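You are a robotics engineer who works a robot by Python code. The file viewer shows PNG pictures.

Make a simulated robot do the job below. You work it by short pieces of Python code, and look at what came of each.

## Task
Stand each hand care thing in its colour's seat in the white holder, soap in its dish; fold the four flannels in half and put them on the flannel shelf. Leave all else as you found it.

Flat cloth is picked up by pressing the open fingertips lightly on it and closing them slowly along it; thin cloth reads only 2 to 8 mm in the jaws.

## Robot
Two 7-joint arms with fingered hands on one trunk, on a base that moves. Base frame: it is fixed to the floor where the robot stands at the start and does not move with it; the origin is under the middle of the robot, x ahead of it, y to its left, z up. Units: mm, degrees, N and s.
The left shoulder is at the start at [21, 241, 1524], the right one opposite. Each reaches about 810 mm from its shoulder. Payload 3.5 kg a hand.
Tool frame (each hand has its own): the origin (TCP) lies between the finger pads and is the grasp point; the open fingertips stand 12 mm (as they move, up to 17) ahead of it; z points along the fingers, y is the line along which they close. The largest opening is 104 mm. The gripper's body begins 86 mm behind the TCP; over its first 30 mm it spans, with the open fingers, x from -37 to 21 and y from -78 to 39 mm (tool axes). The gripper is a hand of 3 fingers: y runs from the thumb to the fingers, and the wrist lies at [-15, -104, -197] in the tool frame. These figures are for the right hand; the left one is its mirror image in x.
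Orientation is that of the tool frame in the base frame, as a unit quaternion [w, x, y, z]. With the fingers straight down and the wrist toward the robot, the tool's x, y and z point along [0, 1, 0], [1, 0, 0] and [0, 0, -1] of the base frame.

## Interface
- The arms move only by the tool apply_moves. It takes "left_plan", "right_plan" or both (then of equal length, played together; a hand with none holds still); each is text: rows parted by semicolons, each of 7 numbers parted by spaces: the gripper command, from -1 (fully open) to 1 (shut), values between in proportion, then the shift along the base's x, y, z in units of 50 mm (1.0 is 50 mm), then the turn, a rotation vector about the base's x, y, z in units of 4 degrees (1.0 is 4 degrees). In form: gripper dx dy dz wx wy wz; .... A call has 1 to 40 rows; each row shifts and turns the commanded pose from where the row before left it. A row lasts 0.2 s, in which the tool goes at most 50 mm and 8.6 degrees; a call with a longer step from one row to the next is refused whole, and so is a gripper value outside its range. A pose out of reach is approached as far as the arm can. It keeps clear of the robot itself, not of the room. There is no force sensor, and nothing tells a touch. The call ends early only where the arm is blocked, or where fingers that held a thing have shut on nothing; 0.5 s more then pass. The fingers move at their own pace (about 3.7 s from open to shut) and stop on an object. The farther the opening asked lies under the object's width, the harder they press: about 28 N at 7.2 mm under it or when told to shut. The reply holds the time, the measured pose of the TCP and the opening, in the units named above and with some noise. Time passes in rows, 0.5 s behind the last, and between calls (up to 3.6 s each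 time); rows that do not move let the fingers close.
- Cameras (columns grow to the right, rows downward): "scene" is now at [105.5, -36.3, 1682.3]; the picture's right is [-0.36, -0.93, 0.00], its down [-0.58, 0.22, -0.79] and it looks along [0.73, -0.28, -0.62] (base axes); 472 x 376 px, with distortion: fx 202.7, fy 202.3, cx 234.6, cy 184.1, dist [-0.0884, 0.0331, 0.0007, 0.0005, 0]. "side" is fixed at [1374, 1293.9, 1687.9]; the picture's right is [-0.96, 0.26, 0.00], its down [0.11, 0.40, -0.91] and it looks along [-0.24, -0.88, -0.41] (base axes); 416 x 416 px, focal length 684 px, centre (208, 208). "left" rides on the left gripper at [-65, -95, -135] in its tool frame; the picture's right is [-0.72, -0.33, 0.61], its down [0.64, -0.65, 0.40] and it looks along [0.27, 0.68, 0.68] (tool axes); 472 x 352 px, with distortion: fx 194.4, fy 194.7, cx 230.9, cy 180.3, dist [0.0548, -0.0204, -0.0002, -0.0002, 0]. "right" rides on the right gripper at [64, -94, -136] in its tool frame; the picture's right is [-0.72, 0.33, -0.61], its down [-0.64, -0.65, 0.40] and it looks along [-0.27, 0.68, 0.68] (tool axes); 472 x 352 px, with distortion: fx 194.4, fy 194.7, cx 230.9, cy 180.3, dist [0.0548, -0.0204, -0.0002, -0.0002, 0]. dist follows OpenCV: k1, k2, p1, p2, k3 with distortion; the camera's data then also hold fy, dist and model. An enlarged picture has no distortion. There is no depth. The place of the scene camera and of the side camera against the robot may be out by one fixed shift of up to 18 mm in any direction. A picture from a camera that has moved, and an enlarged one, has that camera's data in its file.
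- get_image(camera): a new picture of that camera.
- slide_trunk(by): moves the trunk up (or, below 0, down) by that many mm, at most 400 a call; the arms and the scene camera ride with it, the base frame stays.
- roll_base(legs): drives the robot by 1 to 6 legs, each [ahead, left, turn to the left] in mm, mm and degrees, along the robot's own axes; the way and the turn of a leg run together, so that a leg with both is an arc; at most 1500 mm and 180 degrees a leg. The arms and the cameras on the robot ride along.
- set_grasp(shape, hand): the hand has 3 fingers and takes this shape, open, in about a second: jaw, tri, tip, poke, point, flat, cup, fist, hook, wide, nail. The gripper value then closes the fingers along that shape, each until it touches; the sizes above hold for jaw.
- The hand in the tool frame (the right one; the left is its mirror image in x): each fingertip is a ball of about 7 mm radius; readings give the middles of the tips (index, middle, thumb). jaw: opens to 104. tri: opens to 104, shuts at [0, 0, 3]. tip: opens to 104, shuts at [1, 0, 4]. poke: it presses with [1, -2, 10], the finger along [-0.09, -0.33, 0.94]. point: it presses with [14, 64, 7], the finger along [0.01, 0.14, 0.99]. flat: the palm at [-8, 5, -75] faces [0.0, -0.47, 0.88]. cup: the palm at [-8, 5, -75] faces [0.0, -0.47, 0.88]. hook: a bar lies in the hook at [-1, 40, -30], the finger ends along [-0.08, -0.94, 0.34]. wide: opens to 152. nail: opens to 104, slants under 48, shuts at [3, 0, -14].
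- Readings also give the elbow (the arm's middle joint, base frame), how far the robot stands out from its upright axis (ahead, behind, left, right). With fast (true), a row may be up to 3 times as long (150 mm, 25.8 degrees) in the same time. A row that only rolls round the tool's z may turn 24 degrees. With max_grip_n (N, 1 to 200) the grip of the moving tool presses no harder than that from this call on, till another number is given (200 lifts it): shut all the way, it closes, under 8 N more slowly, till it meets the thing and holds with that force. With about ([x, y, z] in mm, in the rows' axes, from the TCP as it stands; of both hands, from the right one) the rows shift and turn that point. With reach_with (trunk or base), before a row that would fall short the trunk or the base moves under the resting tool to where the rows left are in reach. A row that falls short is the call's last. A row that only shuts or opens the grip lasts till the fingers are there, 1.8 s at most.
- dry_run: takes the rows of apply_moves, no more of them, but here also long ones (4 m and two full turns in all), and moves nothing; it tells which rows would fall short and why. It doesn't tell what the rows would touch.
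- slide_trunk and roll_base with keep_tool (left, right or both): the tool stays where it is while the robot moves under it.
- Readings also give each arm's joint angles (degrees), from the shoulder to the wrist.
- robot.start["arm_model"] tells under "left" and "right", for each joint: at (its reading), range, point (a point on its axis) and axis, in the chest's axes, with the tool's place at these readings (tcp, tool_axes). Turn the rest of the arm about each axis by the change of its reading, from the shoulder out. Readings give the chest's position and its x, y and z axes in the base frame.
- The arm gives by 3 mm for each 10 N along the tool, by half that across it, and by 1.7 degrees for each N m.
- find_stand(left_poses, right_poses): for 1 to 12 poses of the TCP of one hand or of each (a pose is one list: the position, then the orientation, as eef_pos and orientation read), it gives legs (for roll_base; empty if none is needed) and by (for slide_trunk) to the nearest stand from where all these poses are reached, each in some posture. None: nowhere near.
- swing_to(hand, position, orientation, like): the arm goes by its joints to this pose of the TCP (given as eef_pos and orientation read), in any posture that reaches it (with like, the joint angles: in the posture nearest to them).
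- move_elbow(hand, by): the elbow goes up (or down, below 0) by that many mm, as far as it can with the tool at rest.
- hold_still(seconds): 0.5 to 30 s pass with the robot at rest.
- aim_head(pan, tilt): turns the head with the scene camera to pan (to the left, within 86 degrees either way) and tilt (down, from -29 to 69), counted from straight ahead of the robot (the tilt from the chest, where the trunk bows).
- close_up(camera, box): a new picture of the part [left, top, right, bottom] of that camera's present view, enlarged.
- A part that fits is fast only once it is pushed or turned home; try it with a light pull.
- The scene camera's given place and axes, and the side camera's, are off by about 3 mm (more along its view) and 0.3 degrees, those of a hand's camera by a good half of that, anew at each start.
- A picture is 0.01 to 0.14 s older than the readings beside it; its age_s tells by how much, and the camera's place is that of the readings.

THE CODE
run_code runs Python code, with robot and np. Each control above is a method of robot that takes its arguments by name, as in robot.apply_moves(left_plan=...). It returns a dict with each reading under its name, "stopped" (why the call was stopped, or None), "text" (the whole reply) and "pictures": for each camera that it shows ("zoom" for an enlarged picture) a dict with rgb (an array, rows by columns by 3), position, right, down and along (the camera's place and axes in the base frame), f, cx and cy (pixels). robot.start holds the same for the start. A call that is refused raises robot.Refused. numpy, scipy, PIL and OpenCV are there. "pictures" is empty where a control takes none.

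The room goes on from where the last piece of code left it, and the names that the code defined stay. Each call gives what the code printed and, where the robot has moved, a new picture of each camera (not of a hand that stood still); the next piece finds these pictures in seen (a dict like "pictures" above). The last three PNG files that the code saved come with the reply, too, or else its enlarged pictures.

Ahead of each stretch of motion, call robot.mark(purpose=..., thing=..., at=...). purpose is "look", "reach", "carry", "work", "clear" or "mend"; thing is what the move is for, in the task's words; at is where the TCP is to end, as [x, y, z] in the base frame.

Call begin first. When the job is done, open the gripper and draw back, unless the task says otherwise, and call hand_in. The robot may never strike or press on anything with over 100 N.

Request:
begin()

```text
The code runs in /workdir/runs/start0.
time_s: 0.0
left_eef_pos: [346.3, -11.4, 1143.4]
left_orientation: [0.0, 0.707, 0.707, 0.0]
left_opening: 103.5
left_shape: jaw
left_fingertips: [[-5.9, 57.5, 3.2], [10.3, 59.2, 3.6], [0.1, -58.8, 1.3]]
left_joint angles: [26.0, 8.5, -66.5, 112.1, -7.0, -99.8, 65.4]
left_elbow: [163.0, 259.0, 1257.0]
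right_eef_pos: [219.8, -268.3, 1042.4]
right_orientation: [0.001, 0.707, 0.707, 0.001]
right_opening: 103.5
right_shape: jaw
right_fingertips: [[5.9, 58.4, 2.5], [-11.1, 59.4, 3.9], [-0.4, -59.5, 1.9]]
right_joint angles: [-43.0, 20.5, -2.2, 128.9, 1.6, -47.8, 19.5]
right_elbow: [-152.0, -345.0, 1299.0]
trunk travel left (down, up): [-618.0, 136.0]
robot x, y, heading: [-2.9, 2.2, -0.2]
stands out: [420.0, 240.0, 330.0, 410.0]
chest position: [1.5, 0.0, 1524.4]
chest axes: [[1.0, 0.0, -0.004], [0.0, 1.0, 0.0], [0.004, 0.0, 1.0]]
head pan, tilt: [-21.2, 38.1]
at 0 s; pictures: scene, right, left, side
```

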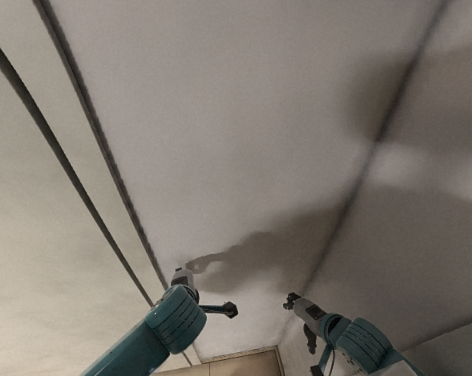

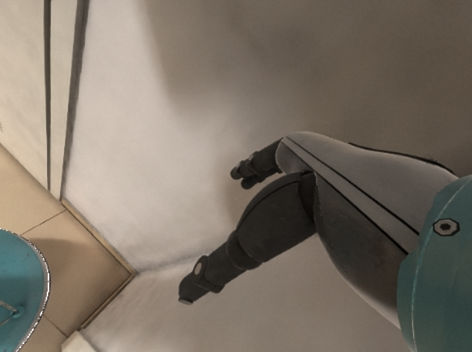

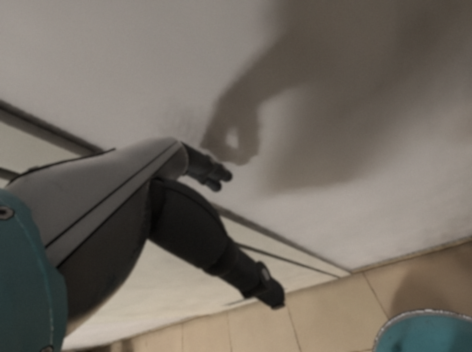

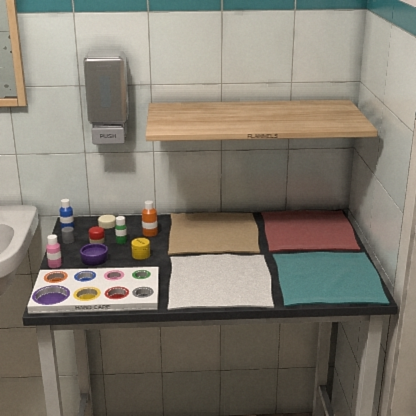

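```python
import json
s=robot.start
for k,v in s.items():
    if k=='pictures':
        for c,p in v.items():
            print(c,{kk:(vv if kk!='rgb' else vv.shape) for kk,vv in p.items()})
    else: print(k,':',v)
r=robot.close_up(camera='side',box=[20,180,200,330])
r=robot.close_up(camera='side',box=[150,180,410,330])
r=robot.close_up(camera='side',box=[70,40,410,200])
```

```text
stopped : None
text : time_s: 0.0
left_eef_pos: [346.3, -11.4, 1143.4]
left_orientation: [0.0, 0.707, 0.707, 0.0]
left_opening: 103.5
left_shape: jaw
left_fingertips: [[-5.9, 57.5, 3.2], [10.3, 59.2, 3.6], [0.1, -58.8, 1.3]]
left_joint angles: [26.0, 8.5, -66.5, 112.1, -7.0, -99.8, 65.4]
left_elbow: [163.0, 259.0, 1257.0]
right_eef_pos: [219.8, -268.3, 1042.4]
right_orientation: [0.001, 0.707, 0.707, 0.001]
right_opening: 103.5
right_shape: jaw
right_fingertips: [[5.9, 58.4, 2.5], [-11.1, 59.4, 3.9], [-0.4, -59.5, 1.9]]
right_joint angles: [-43.0, 20.5, -2.2, 128.9, 1.6, -47.8, 19.5]
right_elbow: [-152.0, -345.0, 1299.0]
trunk travel left (down, up): [-618.0, 136.0]
robot x, y, heading: [-2.9, 2.2, -0.2]
stands out: [420.0, 240.0, 330.0, 410.0]
chest position: [1.5, 0.0, 1524.4]
chest axes: [[1.0, 0.0, -0.004], [0.0, 1.0, 0.0], [0.004, 0.0, 1.0]]
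head pan, tilt: [-21.2, 38.1]
time_s : 0.0
left_eef_pos : [346.3, -11.4, 1143.4]
left_orientation : [0.0, 0.707, 0.707, 0.0]
left_opening : 103.5
left_shape : jaw
left_fingertips : [[-5.9, 57.5, 3.2], [10.3, 59.2, 3.6], [0.1, -58.8, 1.3]]
left_joint angles : [26.0, 8.5, -66.5, 112.1, -7.0, -99.8, 65.4]
left_elbow : [163.0, 259.0, 1257.0]
right_eef_pos : [219.8, -268.3, 1042.4]
right_orientation : [0.001, 0.707, 0.707, 0.001]
right_opening : 103.5
right_shape : jaw
right_fingertips : [[5.9, 58.4, 2.5], [-11.1, 59.4, 3.9], [-0.4, -59.5, 1.9]]
right_joint angles : [-43.0, 20.5, -2.2, 128.9, 1.6, -47.8, 19.5]
right_elbow : [-152.0, -345.0, 1299.0]
trunk travel left (down, up) : [-618.0, 136.0]
robot x, y, heading : [-2.9, 2.2, -0.2]
stands out : [420.0, 240.0, 330.0, 410.0]
chest position : [1.5, 0.0, 1524.4]
chest axes : [[1.0, 0.0, -0.004], [0.0, 1.0, 0.0], [0.004, 0.0, 1.0]]
head pan, tilt : [-21.2, 38.1]
scene {'position': array([ 105.5,  -36.3, 1682.3]), 'right': array([-0.3609, -0.9326,  0.    ]), 'down': array([-0.576 ,  0.2229, -0.7864]), 'along': array([ 0.7334, -0.2838, -0.6177]), 'f': 202.7, 'cx': 234.6, 'cy': 184.1, 'fy': 202.3, 'dist': array([-0.0884,  0.0331,  0.0007,  0.0005,  0.    ]), 'model': 'radial', 'age_s': 0.046, 'rgb': (376, 472, 3)}
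right {'position': array([ 124.9, -204.8, 1177.5]), 'right': array([ 0.3256, -0.7198,  0.613 ]), 'down': array([-0.6512, -0.6409, -0.4064]), 'along': array([ 0.6855, -0.2669, -0.6774]), 'f': 194.4, 'cx': 230.9, 'cy': 180.3, 'fy': 194.7, 'dist': array([ 0.0548, -0.0204, -0.0002, -0.0002,  0.    ]), 'model': 'radial', 'age_s': 0.029, 'rgb': (352, 472, 3)}
left {'position': array([ 253.7,  -75.9, 1278.2]), 'right': array([-0.3255, -0.7188, -0.6143]), 'down': array([-0.6538,  0.6405, -0.4029]), 'along': array([ 0.683 ,  0.2705, -0.6784]), 'f': 194.4, 'cx': 230.9, 'cy': 180.3, 'fy': 194.7, 'dist': array([ 0.0548, -0.0204, -0.0002, -0.0002,  0.    ]), 'model': 'radial', 'age_s': 0.021, 'rgb': (352, 472, 3)}
side {'position': array([1374. , 1293.9, 1687.9]), 'right': array([-0.9647,  0.2633,  0.    ]), 'down': array([ 0.108 ,  0.3958, -0.912 ]), 'along': array([-0.2401, -0.8798, -0.4102]), 'f': 683.5, 'cx': 208.0, 'cy': 208.0, 'age_s': 0.029, 'rgb': (416, 416, 3)}
arm_model : {'left': {'at': [26.0, 8.47, -66.48, 112.09, -7.04, -99.82, 65.35], 'range': [[-66.0, 170.0], [-23.0, 147.0], [-147.0, 147.0], [2.0, 144.0], [-164.0, 164.0], [-115.0, 115.0], [-172.0, 172.0]], 'point': [[20.0, 173.5, 0.0], [20.0, 240.5, 0.0], [59.2, 253.8, -80.4], [162.8, 258.9, -266.6], [198.8, 173.2, -255.5], [241.2, 3.6, -182.8], [274.5, 3.7, -226.6]], 'axis': [[0.0, -1.0, 0.0], [0.8988, 0.0, 0.4384], [-0.4336, -0.1473, 0.889], [-0.7983, -0.3947, -0.4548], [-0.2242, 0.8957, -0.3839], [-0.7238, -0.4168, -0.5498], [-0.6047, -0.0004, 0.7964]], 'slides': [False, False, False, False, False, False, False], 'tcp': [346.4, -11.4, -379.7], 'tool_axes': [[-0.0001, 1.0, 0.0004], [1.0, 0.0001, 0.0037], [0.0037, 0.0004, -1.0]]}, 'right': {'at': [-43.04, 20.5, -2.19, 128.86, 1.62, -47.84, 19.52], 'range': [[-66.0, 170.0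], [-23.0, 147.0], [-147.0, 147.0], [2.0, 144.0], [-164.0, 164.0], [-115.0, 115.0], [-172.0, 172.0]], 'point': [[20.0, -173.5, 0.0], [20.0, -240.5, 0.0], [-37.9, -272.2, -61.9], [-152.1, -345.1, -226.3], [-67.7, -330.2, -263.9], [114.6, -283.4, -284.5], [148.0, -283.4, -328.3]], 'axis': [[0.0, -1.0, 0.0], [-0.7308, 0.0, 0.6826], [-0.6394, -0.3501, -0.6846], [0.2667, -0.936, 0.2297], [0.9627, 0.2475, -0.1093], [0.2653, -0.9427, 0.2022], [0.6069, 0.0003, -0.7948]], 'slides': [False, False, False, False, False, False, False], 'tcp': [220.3, -268.2, -481.1], 'tool_axes': [[0.0004, 1.0, 0.0006], [1.0, -0.0004, 0.0064], [0.0064, 0.0006, -1.0]]}}
at 0 s; pictures: 002_zoom.png, 003_zoom.png, 004_zoom.png
```

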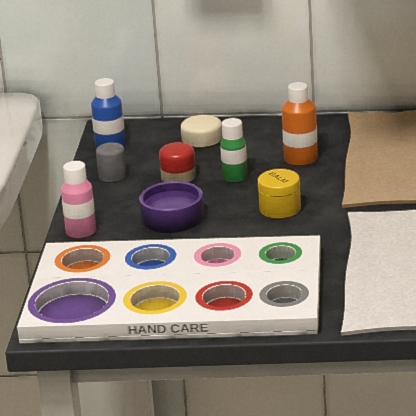

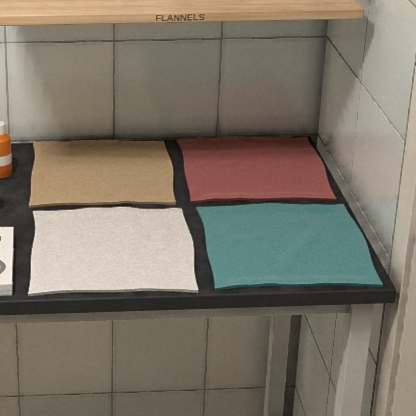

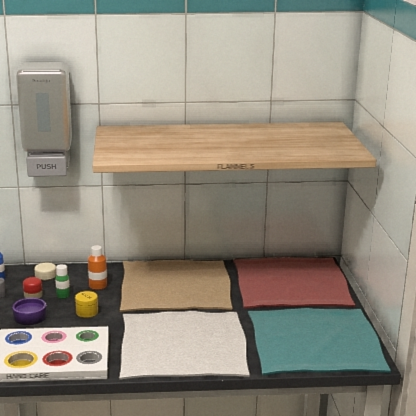

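```python
import cv2
from PIL import Image
from scipy.spatial.transform import Rotation as R
np.set_printoptions(precision=1,suppress=True)
def ray(p,u,v):
    fy=p.get('fy',p['f'])
    if 'dist' in p and p['dist'] is not None and np.any(np.array(p['dist'])!=0):
        K=np.array([[p['f'],0,p['cx']],[0,fy,p['cy']],[0,0,1.]])
        xy=cv2.undistortPointsIter(np.array([[[u,v]]],float),K,np.array(p['dist'],float),None,None,(3,100,1e-9))[0,0]
    else: xy=[(u-p['cx'])/p['f'],(v-p['cy'])/fy]
    d=np.array(p['along'])+xy[0]*np.array(p['right'])+xy[1]*np.array(p['down'])
    return d/np.linalg.norm(d)
def onz(p,u,v,z):
    d=ray(p,u,v);o=np.array(p['position']);return o+d*(z-o[2])/d[2]
def onplane(p,u,v,ax,val):
    d=ray(p,u,v);o=np.array(p['position']);return o+d*(val-o[ax])/d[ax]
def proj(p,X):
    X=np.array(X,float)-np.array(p['position'])
    x=X@np.array(p['right'])/(X@np.array(p['along']));y=X@np.array(p['down'])/(X@np.array(p['along']))
    if 'dist' in p and p['dist'] is not None:
        k1,k2,p1,p2,k3=p['dist'];r2=x*x+y*y;f=1+k1*r2+k2*r2*r2+k3*r2**3
        x,y=x*f+2*p1*x*y+p2*(r2+2*x*x),y*f+p1*(r2+2*y*y)+2*p2*x*y
    return np.array([p['cx']+p['f']*x,p['cy']+p.get('fy',p['f'])*y])
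def tri(obs):
    A=np.zeros((3,3));b=np.zeros(3)
    for p,u,v in obs:
        d=ray(p,u,v);M=np.eye(3)-np.outer(d,d);A+=M;b+=M@np.array(p['position'])
    X=np.linalg.solve(A,b)
    return X,[np.linalg.norm(np.cross(X-np.array(p['position']),ray(p,u,v))) for p,u,v in obs]
def save(p,name,sc=2):
    im=Image.fromarray(np.array(p['rgb']).astype(np.uint8));im=im.resize((im.width*sc,im.height*sc),Image.LANCZOS);im.save(name)
S0=robot.start['pictures']
sd=S0['side']
for z in (750,850,900):
    print(z,[onz(sd,u,v,z) for u,v in [(24,314),(397,304),(345,209),(55,216)]])
sc=S0['scene']
print([onz(sc,u,v,0) for u,v in [(205,362),(277,347),(282,375)]])
rc=S0['right']
print([onz(rc,u,v,0) for u,v in [(135,273),(60,200),(0,145),(80,330)]])
lc=S0['left']
print([onz(lc,u,v,0) for u,v in [(472,236),(352,273),(70,348)]])
save(sd,'a.png',3)
```

```text
750 [array([1435.8, -218.1,  750. ]), array([517.3, -15.3, 750. ]), array([ 386.5, -589.6,  750. ]), array([1323. , -787.7,  750. ])]
850 [array([1429.2,  -56.9,  850. ]), array([608.6, 124.3, 850. ]), array([ 491.8, -388.8,  850. ]), array([1328.4, -565.8,  850. ])]
900 [array([1425.9,   23.7,  900. ]), array([654.3, 194.1, 900. ]), array([ 544.4, -288.4,  900. ]), array([1331.1, -454.8,  900. ])]
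[array([425.1,  46.9,   0. ]), array([ 326.2, -430. ,    0. ]), array([ 189.1, -386.2,    0. ])]
[array([ 351.9, -425.6,   -0. ]), array([450.9,  65.2,   0. ]), array([508.7, 397.3,   0. ]), array([  90.5, -371.4,    0. ])]
[array([ 347.8, -422.2,    0. ]), array([440.6,  59.3,   0. ]), array([1230. , 3288.2,    0. ])]
at 0 s; pictures: a.png
```

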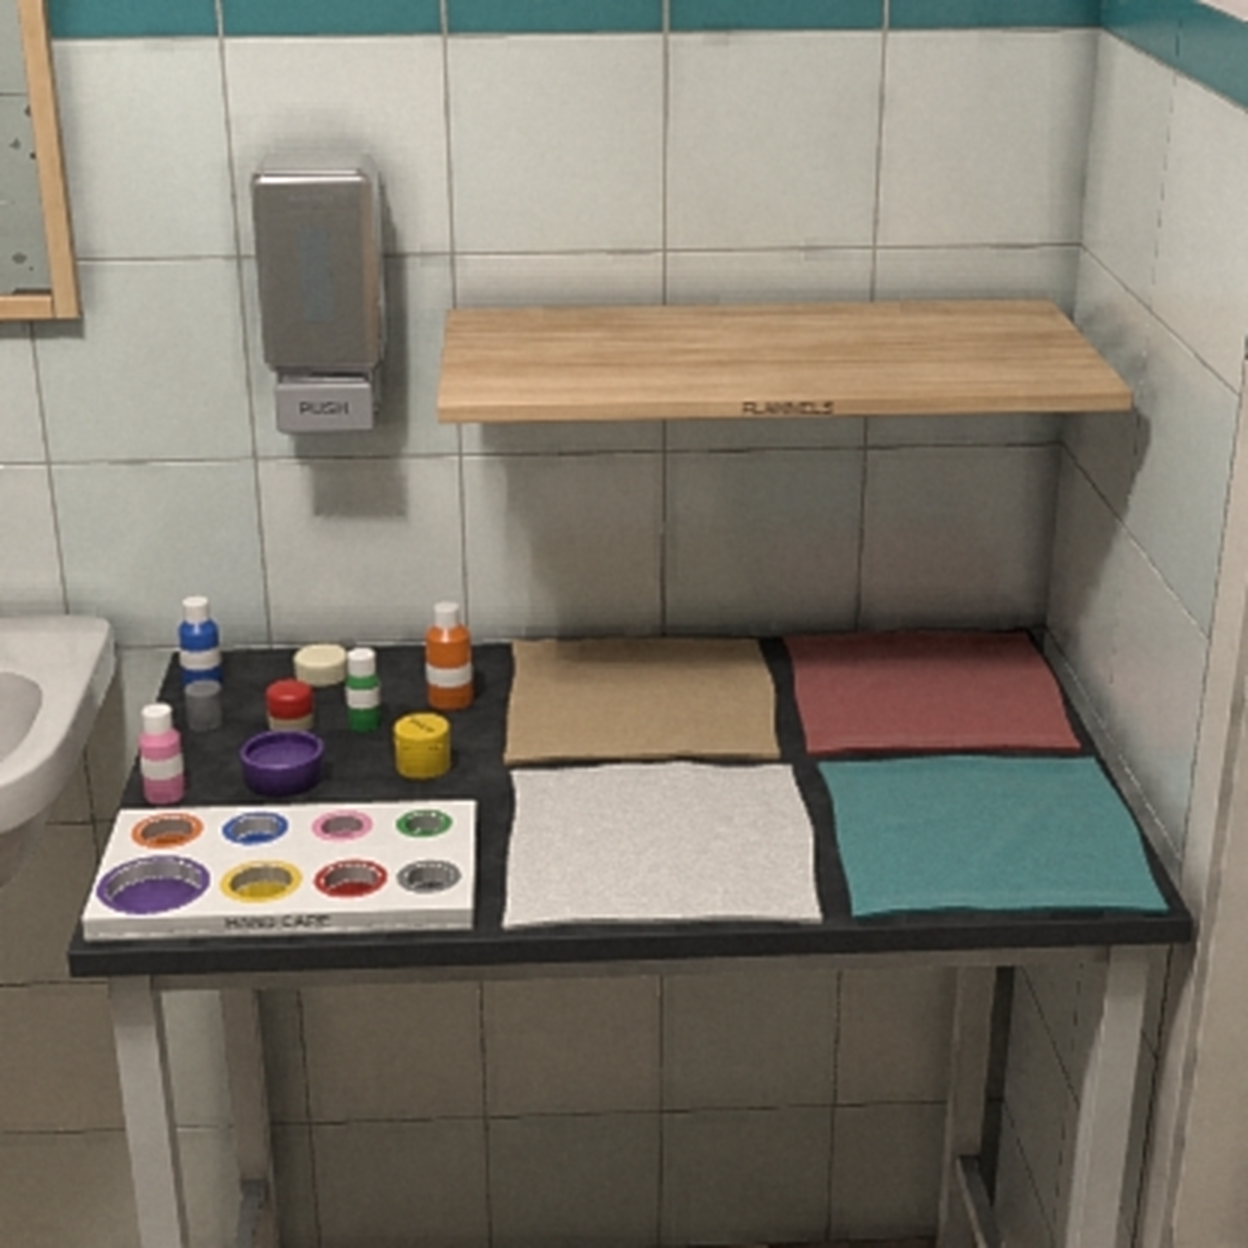

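```python
robot.mark(purpose="look",thing="way to the washroom table",at=[346,-11,1143])
r=robot.aim_head(pan=50,tilt=25)
print(r['text'])
```

```text
time_s: 1.8
left_eef_pos: [346.3, -11.4, 1143.4]
left_orientation: [0.0, 0.707, 0.707, 0.0]
left_opening: 103.5
left_shape: jaw
left_fingertips: [[-5.9, 57.5, 3.2], [10.3, 59.2, 3.6], [0.1, -58.8, 1.3]]
left_joint angles: [26.0, 8.5, -66.5, 112.1, -7.0, -99.8, 65.4]
left_elbow: [163.0, 259.0, 1257.0]
right_eef_pos: [219.8, -268.3, 1042.4]
right_orientation: [0.001, 0.707, 0.707, 0.001]
right_opening: 103.5
right_shape: jaw
right_fingertips: [[5.9, 58.4, 2.5], [-11.1, 59.4, 3.9], [-0.4, -59.5, 1.9]]
right_joint angles: [-43.0, 20.5, -2.2, 128.9, 1.6, -47.8, 19.5]
right_elbow: [-152.0, -345.0, 1299.0]
trunk travel left (down, up): [-618.0, 136.0]
robot x, y, heading: [-2.9, 2.2, -0.2]
stands out: [420.0, 240.0, 330.0, 410.0]
chest position: [1.5, 0.0, 1524.4]
chest axes: [[1.0, 0.0, -0.004], [0.0, 1.0, 0.0], [0.004, 0.0, 1.0]]
head pan, tilt: [49.9, 25.0]
at 2 s; pictures: scene, side
```

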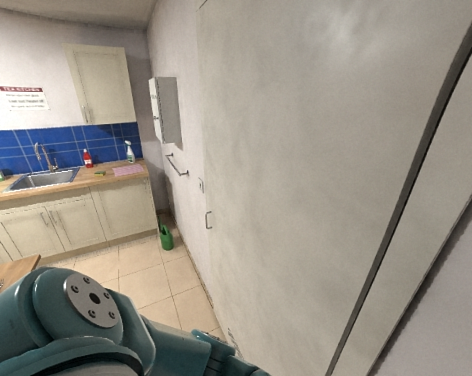

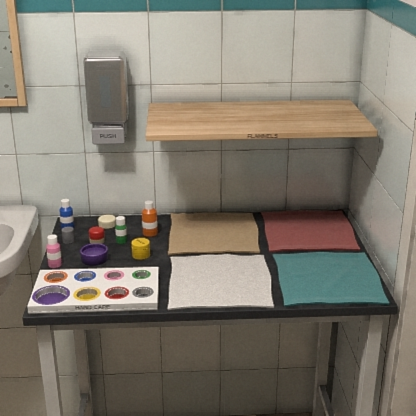

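```python
sc=seen['scene']
save(sc,'a.png',3)
r=robot.close_up(camera='scene',box=[165,160,255,250]); z1=r['pictures']['zoom'];save(z1,'b.png',2)
r=robot.close_up(camera='scene',box=[170,270,290,376]); z2=r['pictures']['zoom'];save(z2,'c.png',2)
print(sc['position'],sc['along'])
print([onz(sc,u,v,0) for u,v in [(172,216),(186,250),(209,295),(222,330),(240,358)]])
```

```text
[  81.6   83.  1706.4] [ 0.6  0.7 -0.4]
[array([ 988.1, 2621.7,    0. ]), array([ 808.5, 1841.2,    0. ]), array([ 688.2, 1173.6,    0. ]), array([592.4, 846.8,   0. ]), array([575.1, 611.1,   0. ])]
at 2 s; pictures: a.png, b.png, c.png
```

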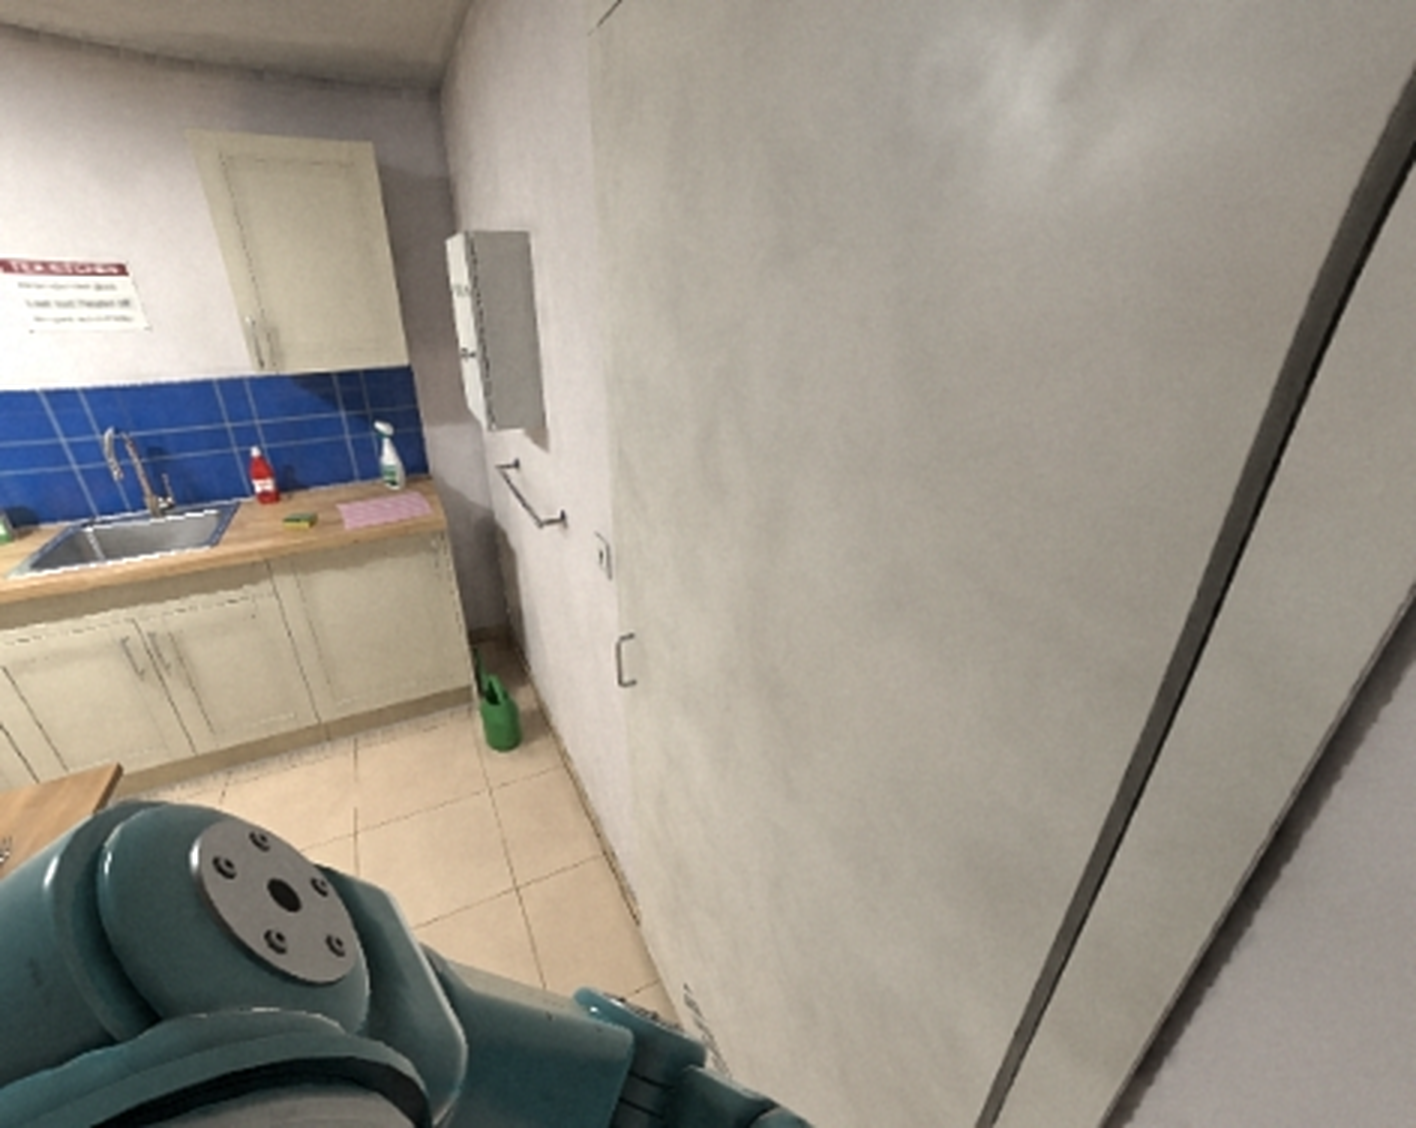

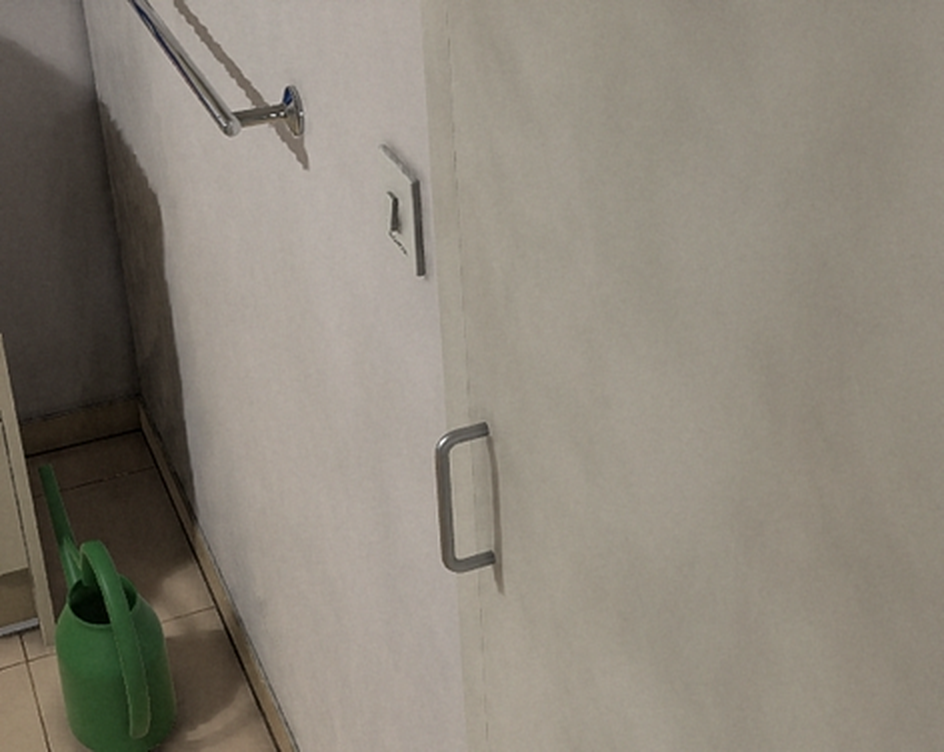

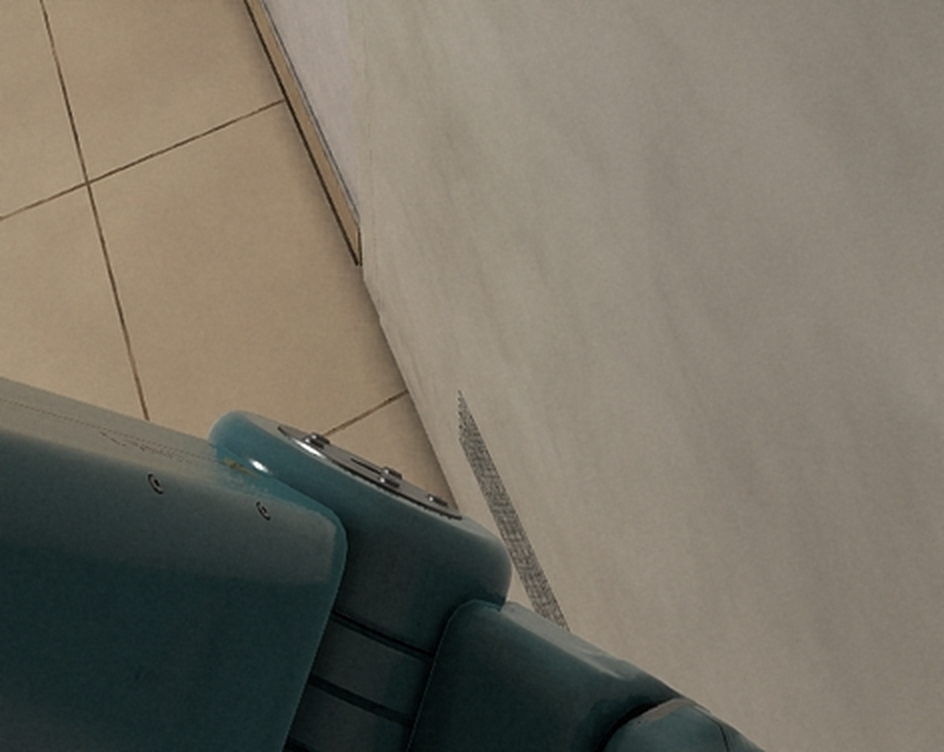

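```python
r=robot.close_up(camera='scene',box=[150,0,290,110]); z3=r['pictures']['zoom'];save(z3,'a.png',2)
r=robot.close_up(camera='scene',box=[300,230,472,376]); z4=r['pictures']['zoom'];save(z4,'b.png',2)
r=robot.close_up(camera='side',box=[330,0,416,416]); z5=r['pictures']['zoom'];save(z5,'c.png',2)
print(z5['rgb'].shape)
```

```text
(416, 416, 3)
at 2 s; pictures: a.png, b.png, c.png
```

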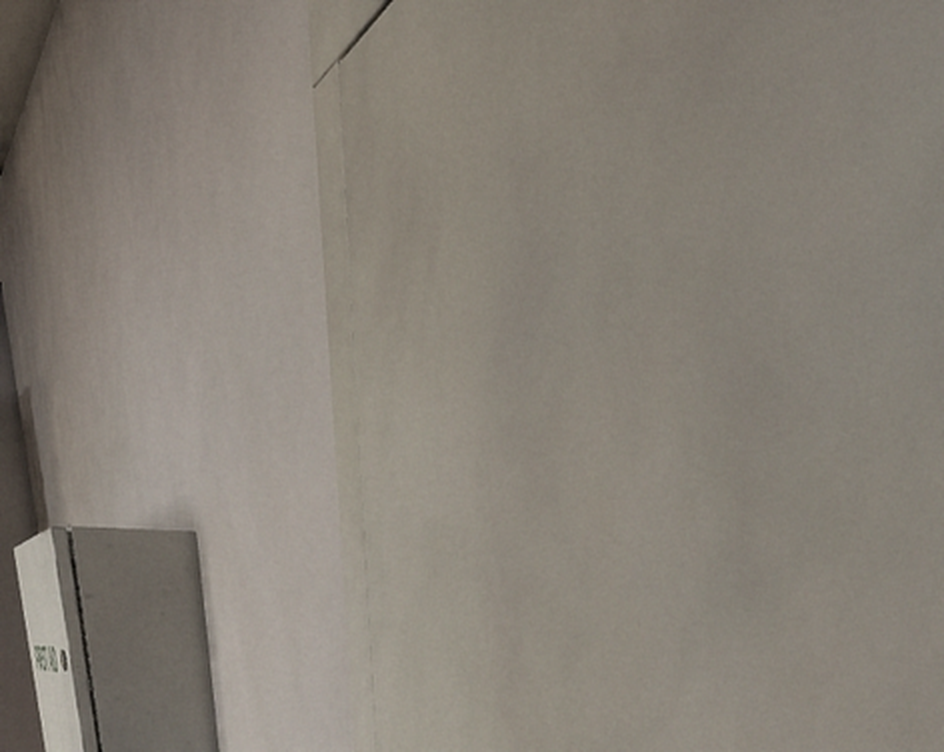

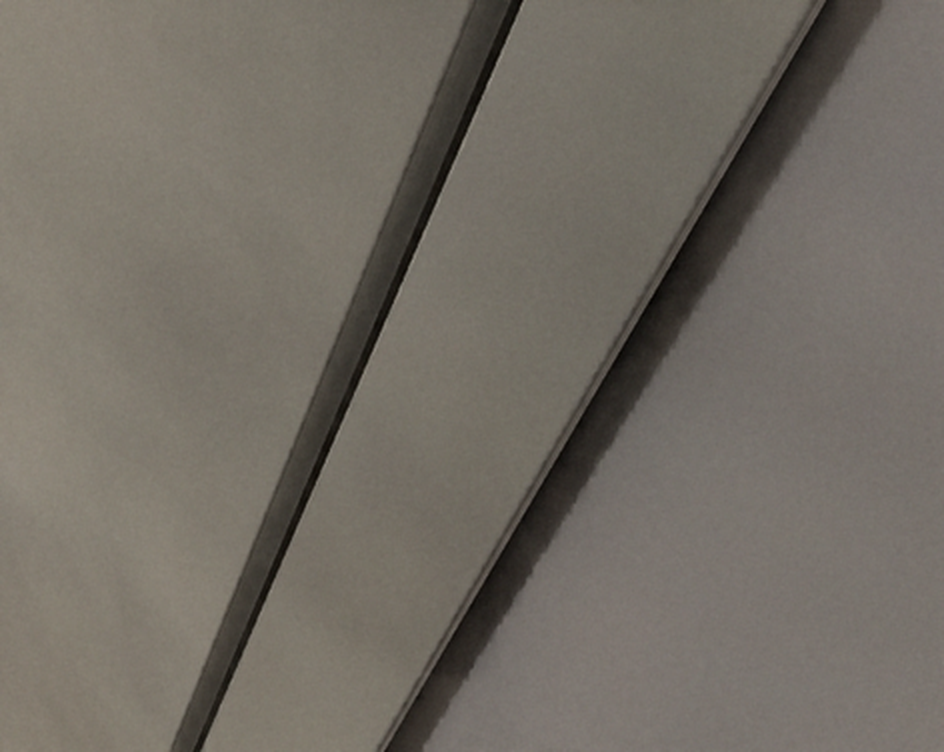

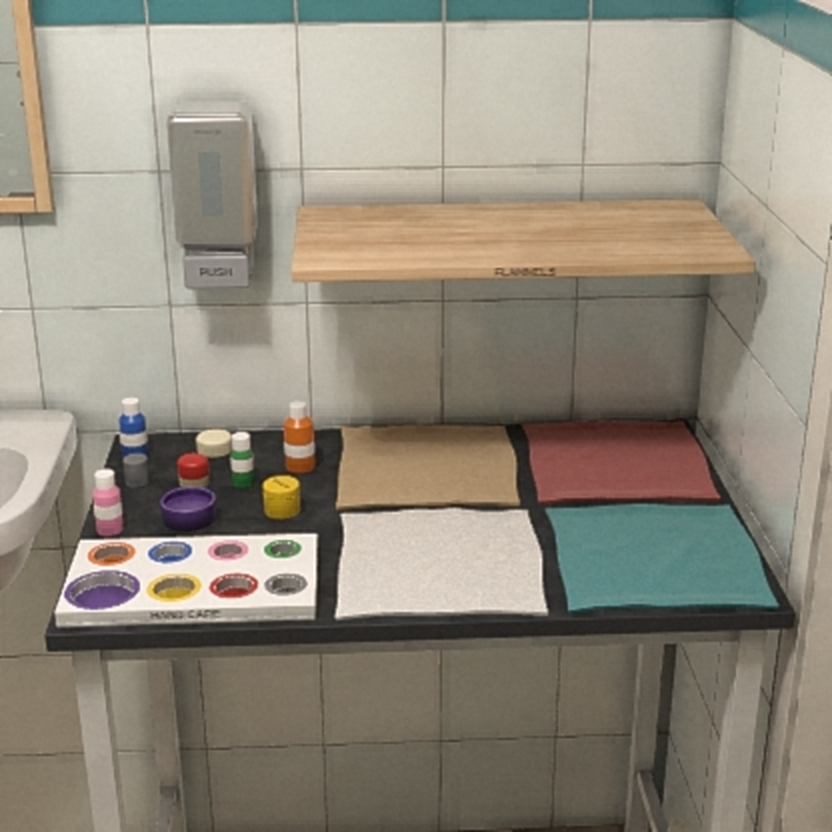

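```python
sc1=seen['scene']
r=robot.aim_head(pan=86,tilt=15)
sc2=robot.get_image(camera='scene')['pictures']['scene']
save(sc2,'a.png',3)
print(sc2['position'],sc2['along'])
```

```text
[  19.8  110.5 1725.7] [ 0.1  1.  -0.3]
at 3 s; pictures: scene, side, a.png
```

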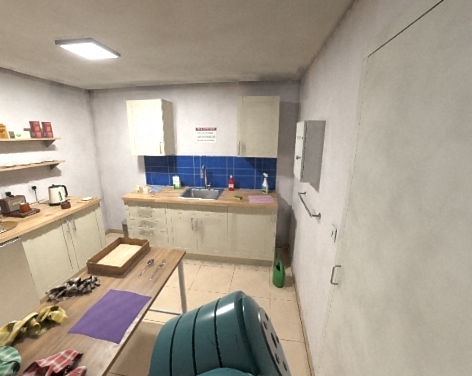

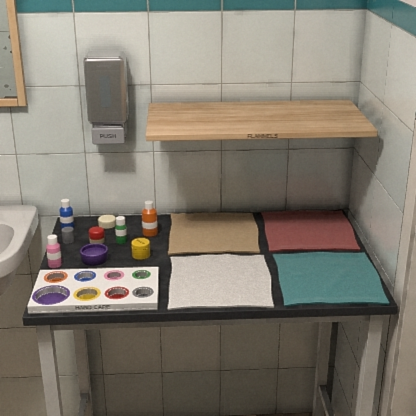

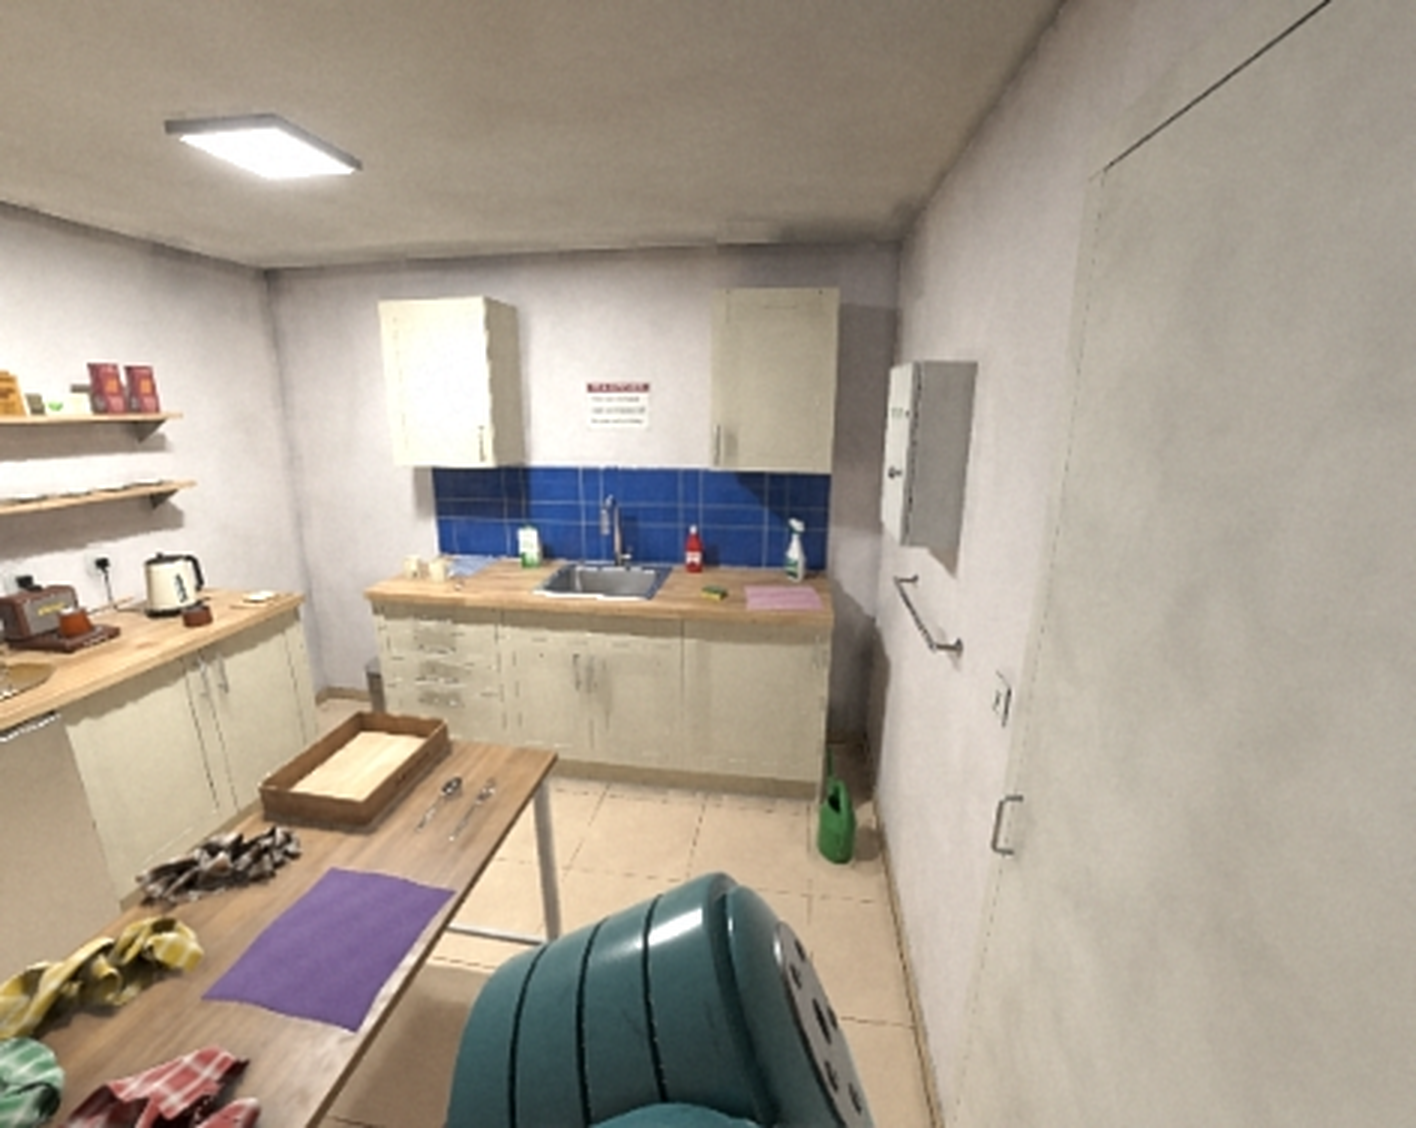

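```python
for z in (740,800,900):
    print(z,[onz(sc2,u/3,v/3,z) for u,v in [(556,755),(310,1125)]])
print([onz(sc2,u/3,v/3,0) for u,v in [(556,1000),(865,760),(890,900),(940,1120),(820,800),(840,865)]])
zh=robot.close_up(camera='scene',box=[305,220,385,300])['pictures']['zoom'];save(zh,'b.png',2)
zt=robot.close_up(camera='scene',box=[340,0,472,100])['pictures']['zoom'];save(zt,'c.png',2)
r=robot.aim_head(pan=-86,tilt=25)
sc3=robot.get_image(camera='scene')['pictures']['scene']
save(sc3,'a.png',3)
```

```text
740 [array([-288.6, 1619.3,  740. ]), array([-491.9,  719.9,  740. ])]
800 [array([-269.8, 1527.5,  800. ]), array([-460.8,  682.8,  800. ])]
900 [array([-238.6, 1374.4,  900. ]), array([-408.9,  621. ,  900. ])]
[array([-322.2, 1462.1,    0. ]), array([ 984.3, 2600.7,    0. ]), array([ 798. , 1754.3,    0. ]), array([ 675. , 1077.6,    0. ]), array([ 689.6, 2322.9,    0. ]), array([ 668.5, 1936.2,    0. ])]
at 6 s; pictures: scene, side, b.png, c.png, a.png
```

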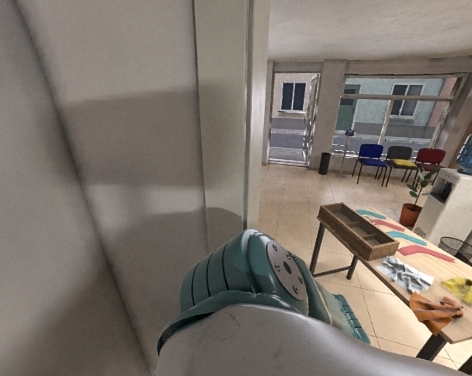

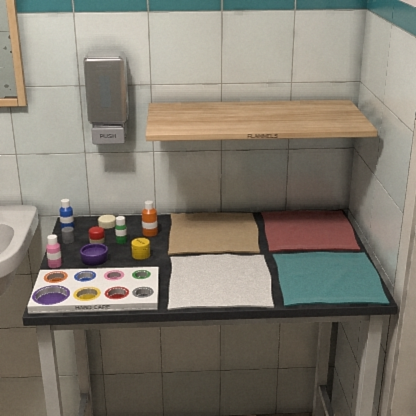

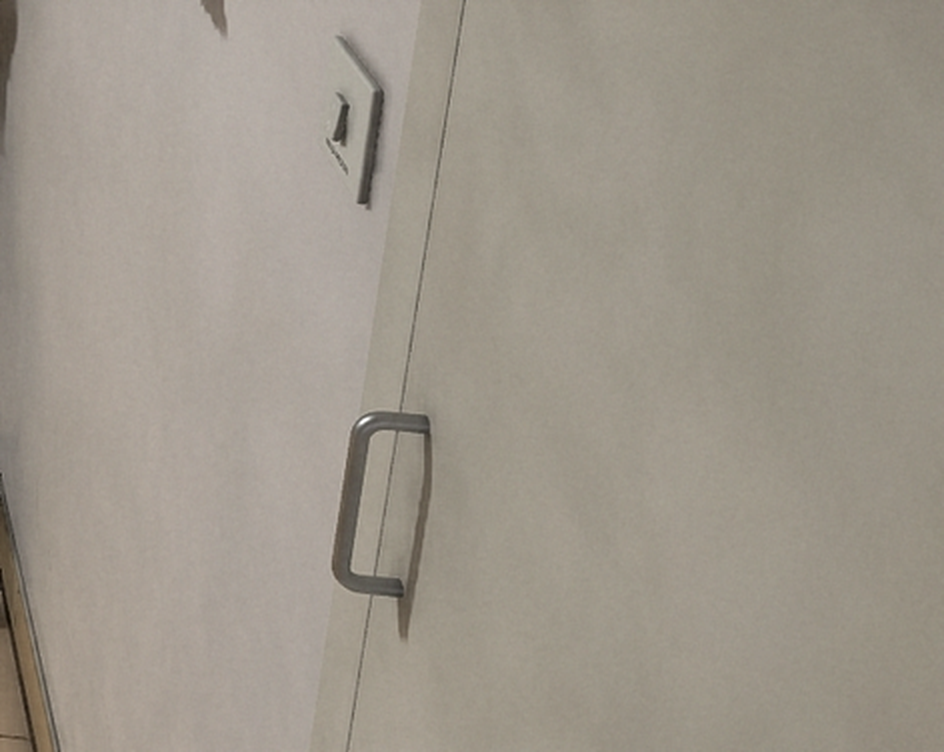

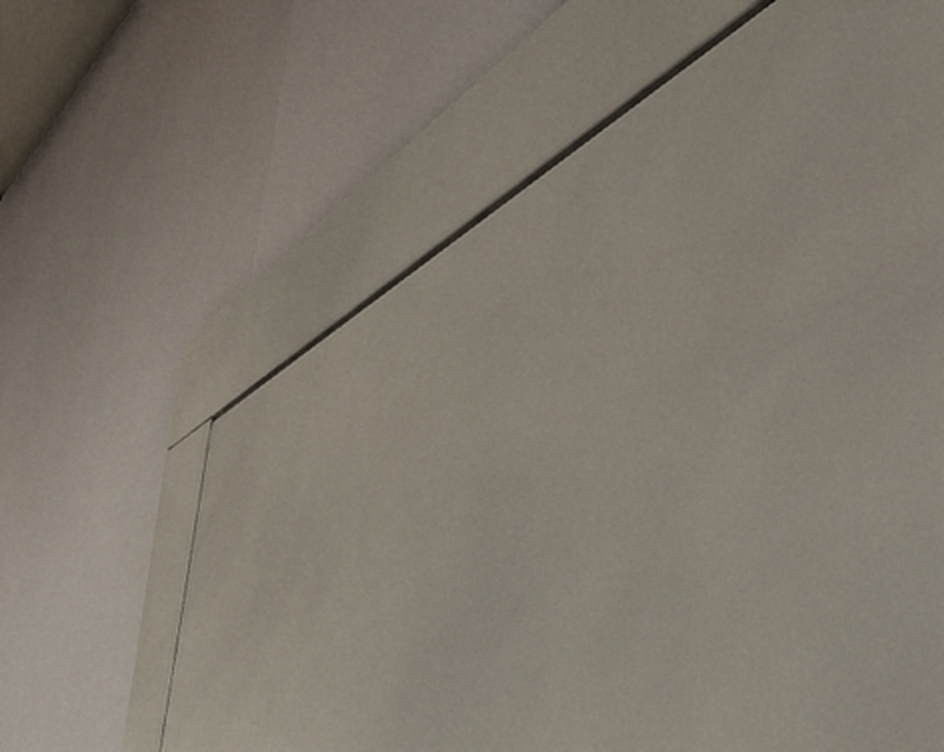

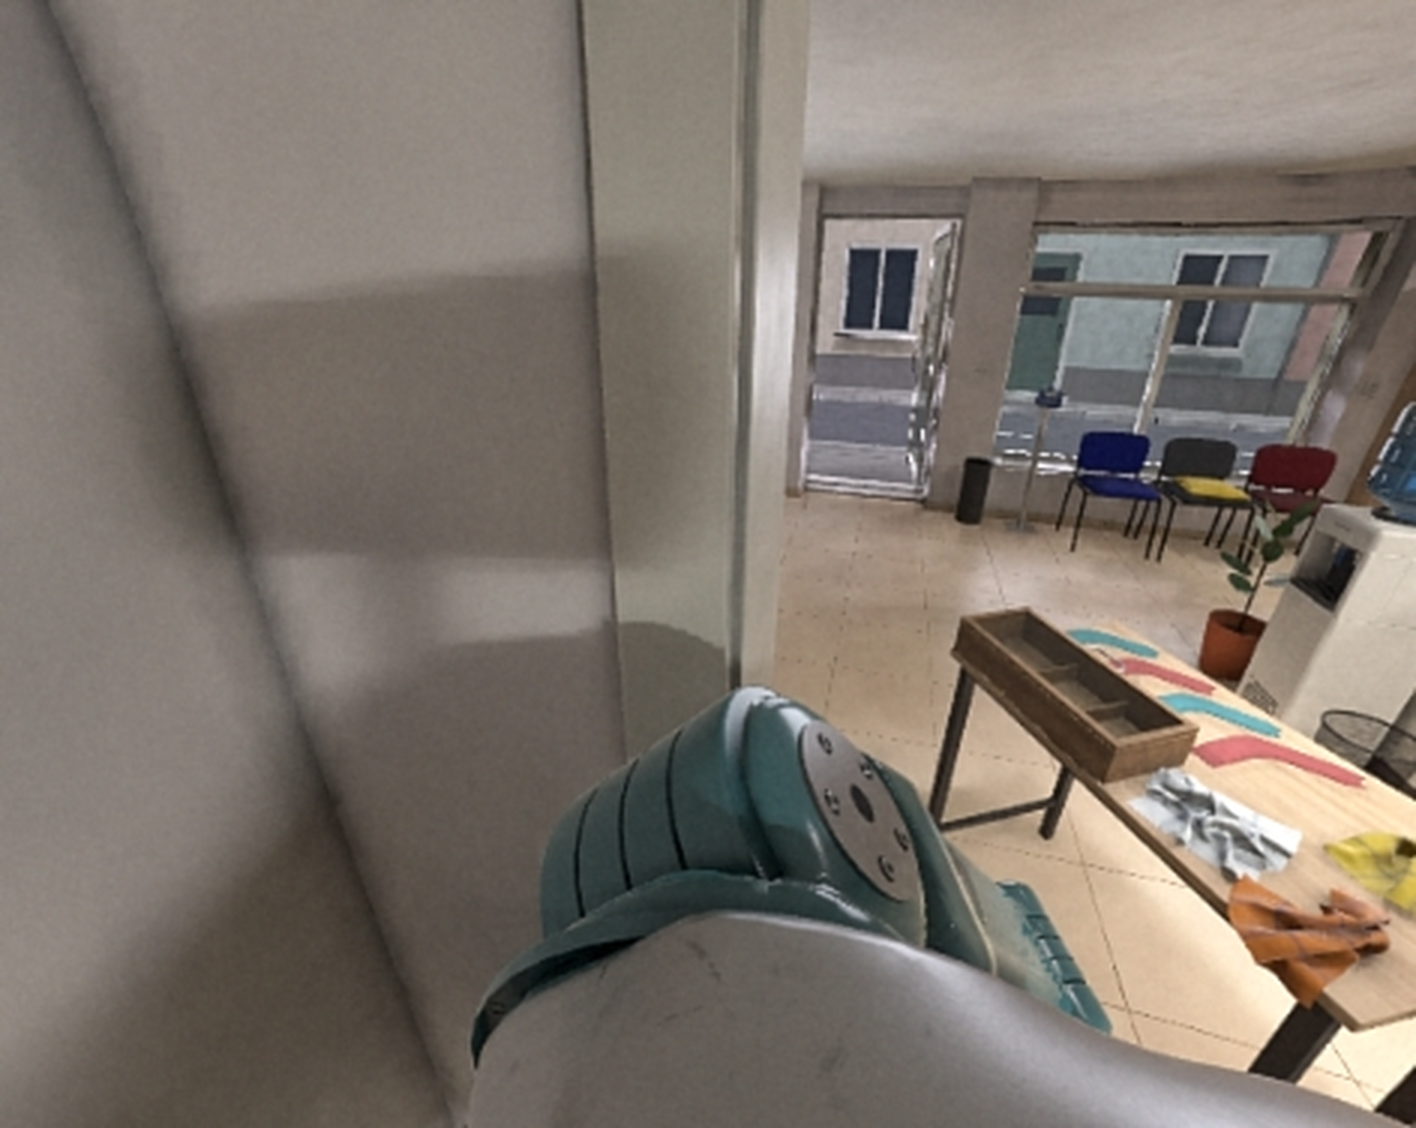

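```python
zr=robot.close_up(camera='right',box=[0,110,160,290])['pictures']['zoom'];save(zr,'a.png',2)
zl=robot.close_up(camera='left',box=[230,200,472,340])['pictures']['zoom'];save(zl,'b.png',2)
a=np.radians(11.8);N=np.array([np.cos(a),-np.sin(a),0]);U=np.array([np.sin(a),np.cos(a),0])
def nu(X): return np.array([X@N,X@U,X[2]])
print('skirt',[nu(onz(z2,u/2,v/2,0)) for u,v in [(243,0),(357,265)]])
print('frame',[nu(onz(z2,u/2,v/2,0)) for u,v in [(364,280),(381,322),(408,390),(457,510)]])
print('far',[nu(onz(z1,u/2,v/2,0)) for u,v in [(143,432),(275,750)]])
print('wait',[nu(onz(sc3,u/3,v/3,0)) for u,v in [(790,497),(925,505),(1020,530)]])
def onn(p,u,v,n):
    d=ray(p,u,v);o=np.array(p['position']);return o+d*(n-o@N)/(d@N)
for n in (405,415,425):
    print(n,'handle feet',[nu(onn(zh,u/2,v/2,n)) for u,v in [(428,423),(402,588)]],'gap',nu(onn(zh,400/2,410/2,n)),'top',nu(onn(zt,212/2,420/2,n)))
    print('near gap',[nu(onn(z4,u/2,v/2,n)) for u,v in [(475,0),(521,0),(170,750),(202,750),(812,0),(378,750)]])
```

```text
skirt [array([ 413.9, 1634.6,    0. ]), array([ 411.3, 1152.9,    0. ])]
frame [array([ 411.8, 1130.5,   -0. ]), array([ 410.3, 1071.8,    0. ]), array([407.5, 983.8,   0. ]), array([404.3, 845. ,   0. ])]
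far [array([ 429.6, 2894.7,    0. ]), array([ 416.5, 1966.3,    0. ])]
wait [array([  662.5, -4863.5,     0. ]), array([ -420.5, -4988.7,     0. ]), array([-1088.3, -4643.2,     0. ])]
405 handle feet [array([ 405. , 1003.2, 1087.4]), array([ 405. , 1002.2,  980.6])] gap [ 405.  1037.7 1069.6] top [ 405.  1039.9 2020.4]
near gap [array([ 405. ,  206.3, 1505.8]), array([ 405. ,  195.4, 1513.3]), array([ 405. ,  205.3, 1000.7]), array([ 405. ,  192.7, 1031.1]), array([ 405. ,  141.7, 1550.1]), array([ 405. ,  139.4, 1160.3])]
415 handle feet [array([ 415. , 1025. , 1071.8]), array([ 415. , 1024. ,  962.4])] gap [ 415.  1060.4 1053.5] top [ 415.  1062.6 2027.6]
near gap [array([ 415. ,  209.5, 1499.9]), array([ 415. ,  198.3, 1507.6]), array([415. , 208.4, 980.1]), array([ 415. ,  195.5, 1011.4]), array([ 415. ,  143. , 1545.6]), array([ 415. ,  140.6, 1144.4])]
425 handle feet [array([ 425. , 1046.8, 1056.2]), array([ 425. , 1045.8,  944.1])] gap [ 425.  1083.1 1037.5] top [ 425.  1085.4 2034.8]
near gap [array([ 425. ,  212.7, 1494. ]), array([ 425. ,  201.1, 1502. ]), array([425. , 211.5, 959.5]), array([425. , 198.3, 991.6]), array([ 425. ,  144.3, 1541. ]), array([ 425. ,  141.8, 1128.4])]
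at 6 s; pictures: a.png, b.png
```

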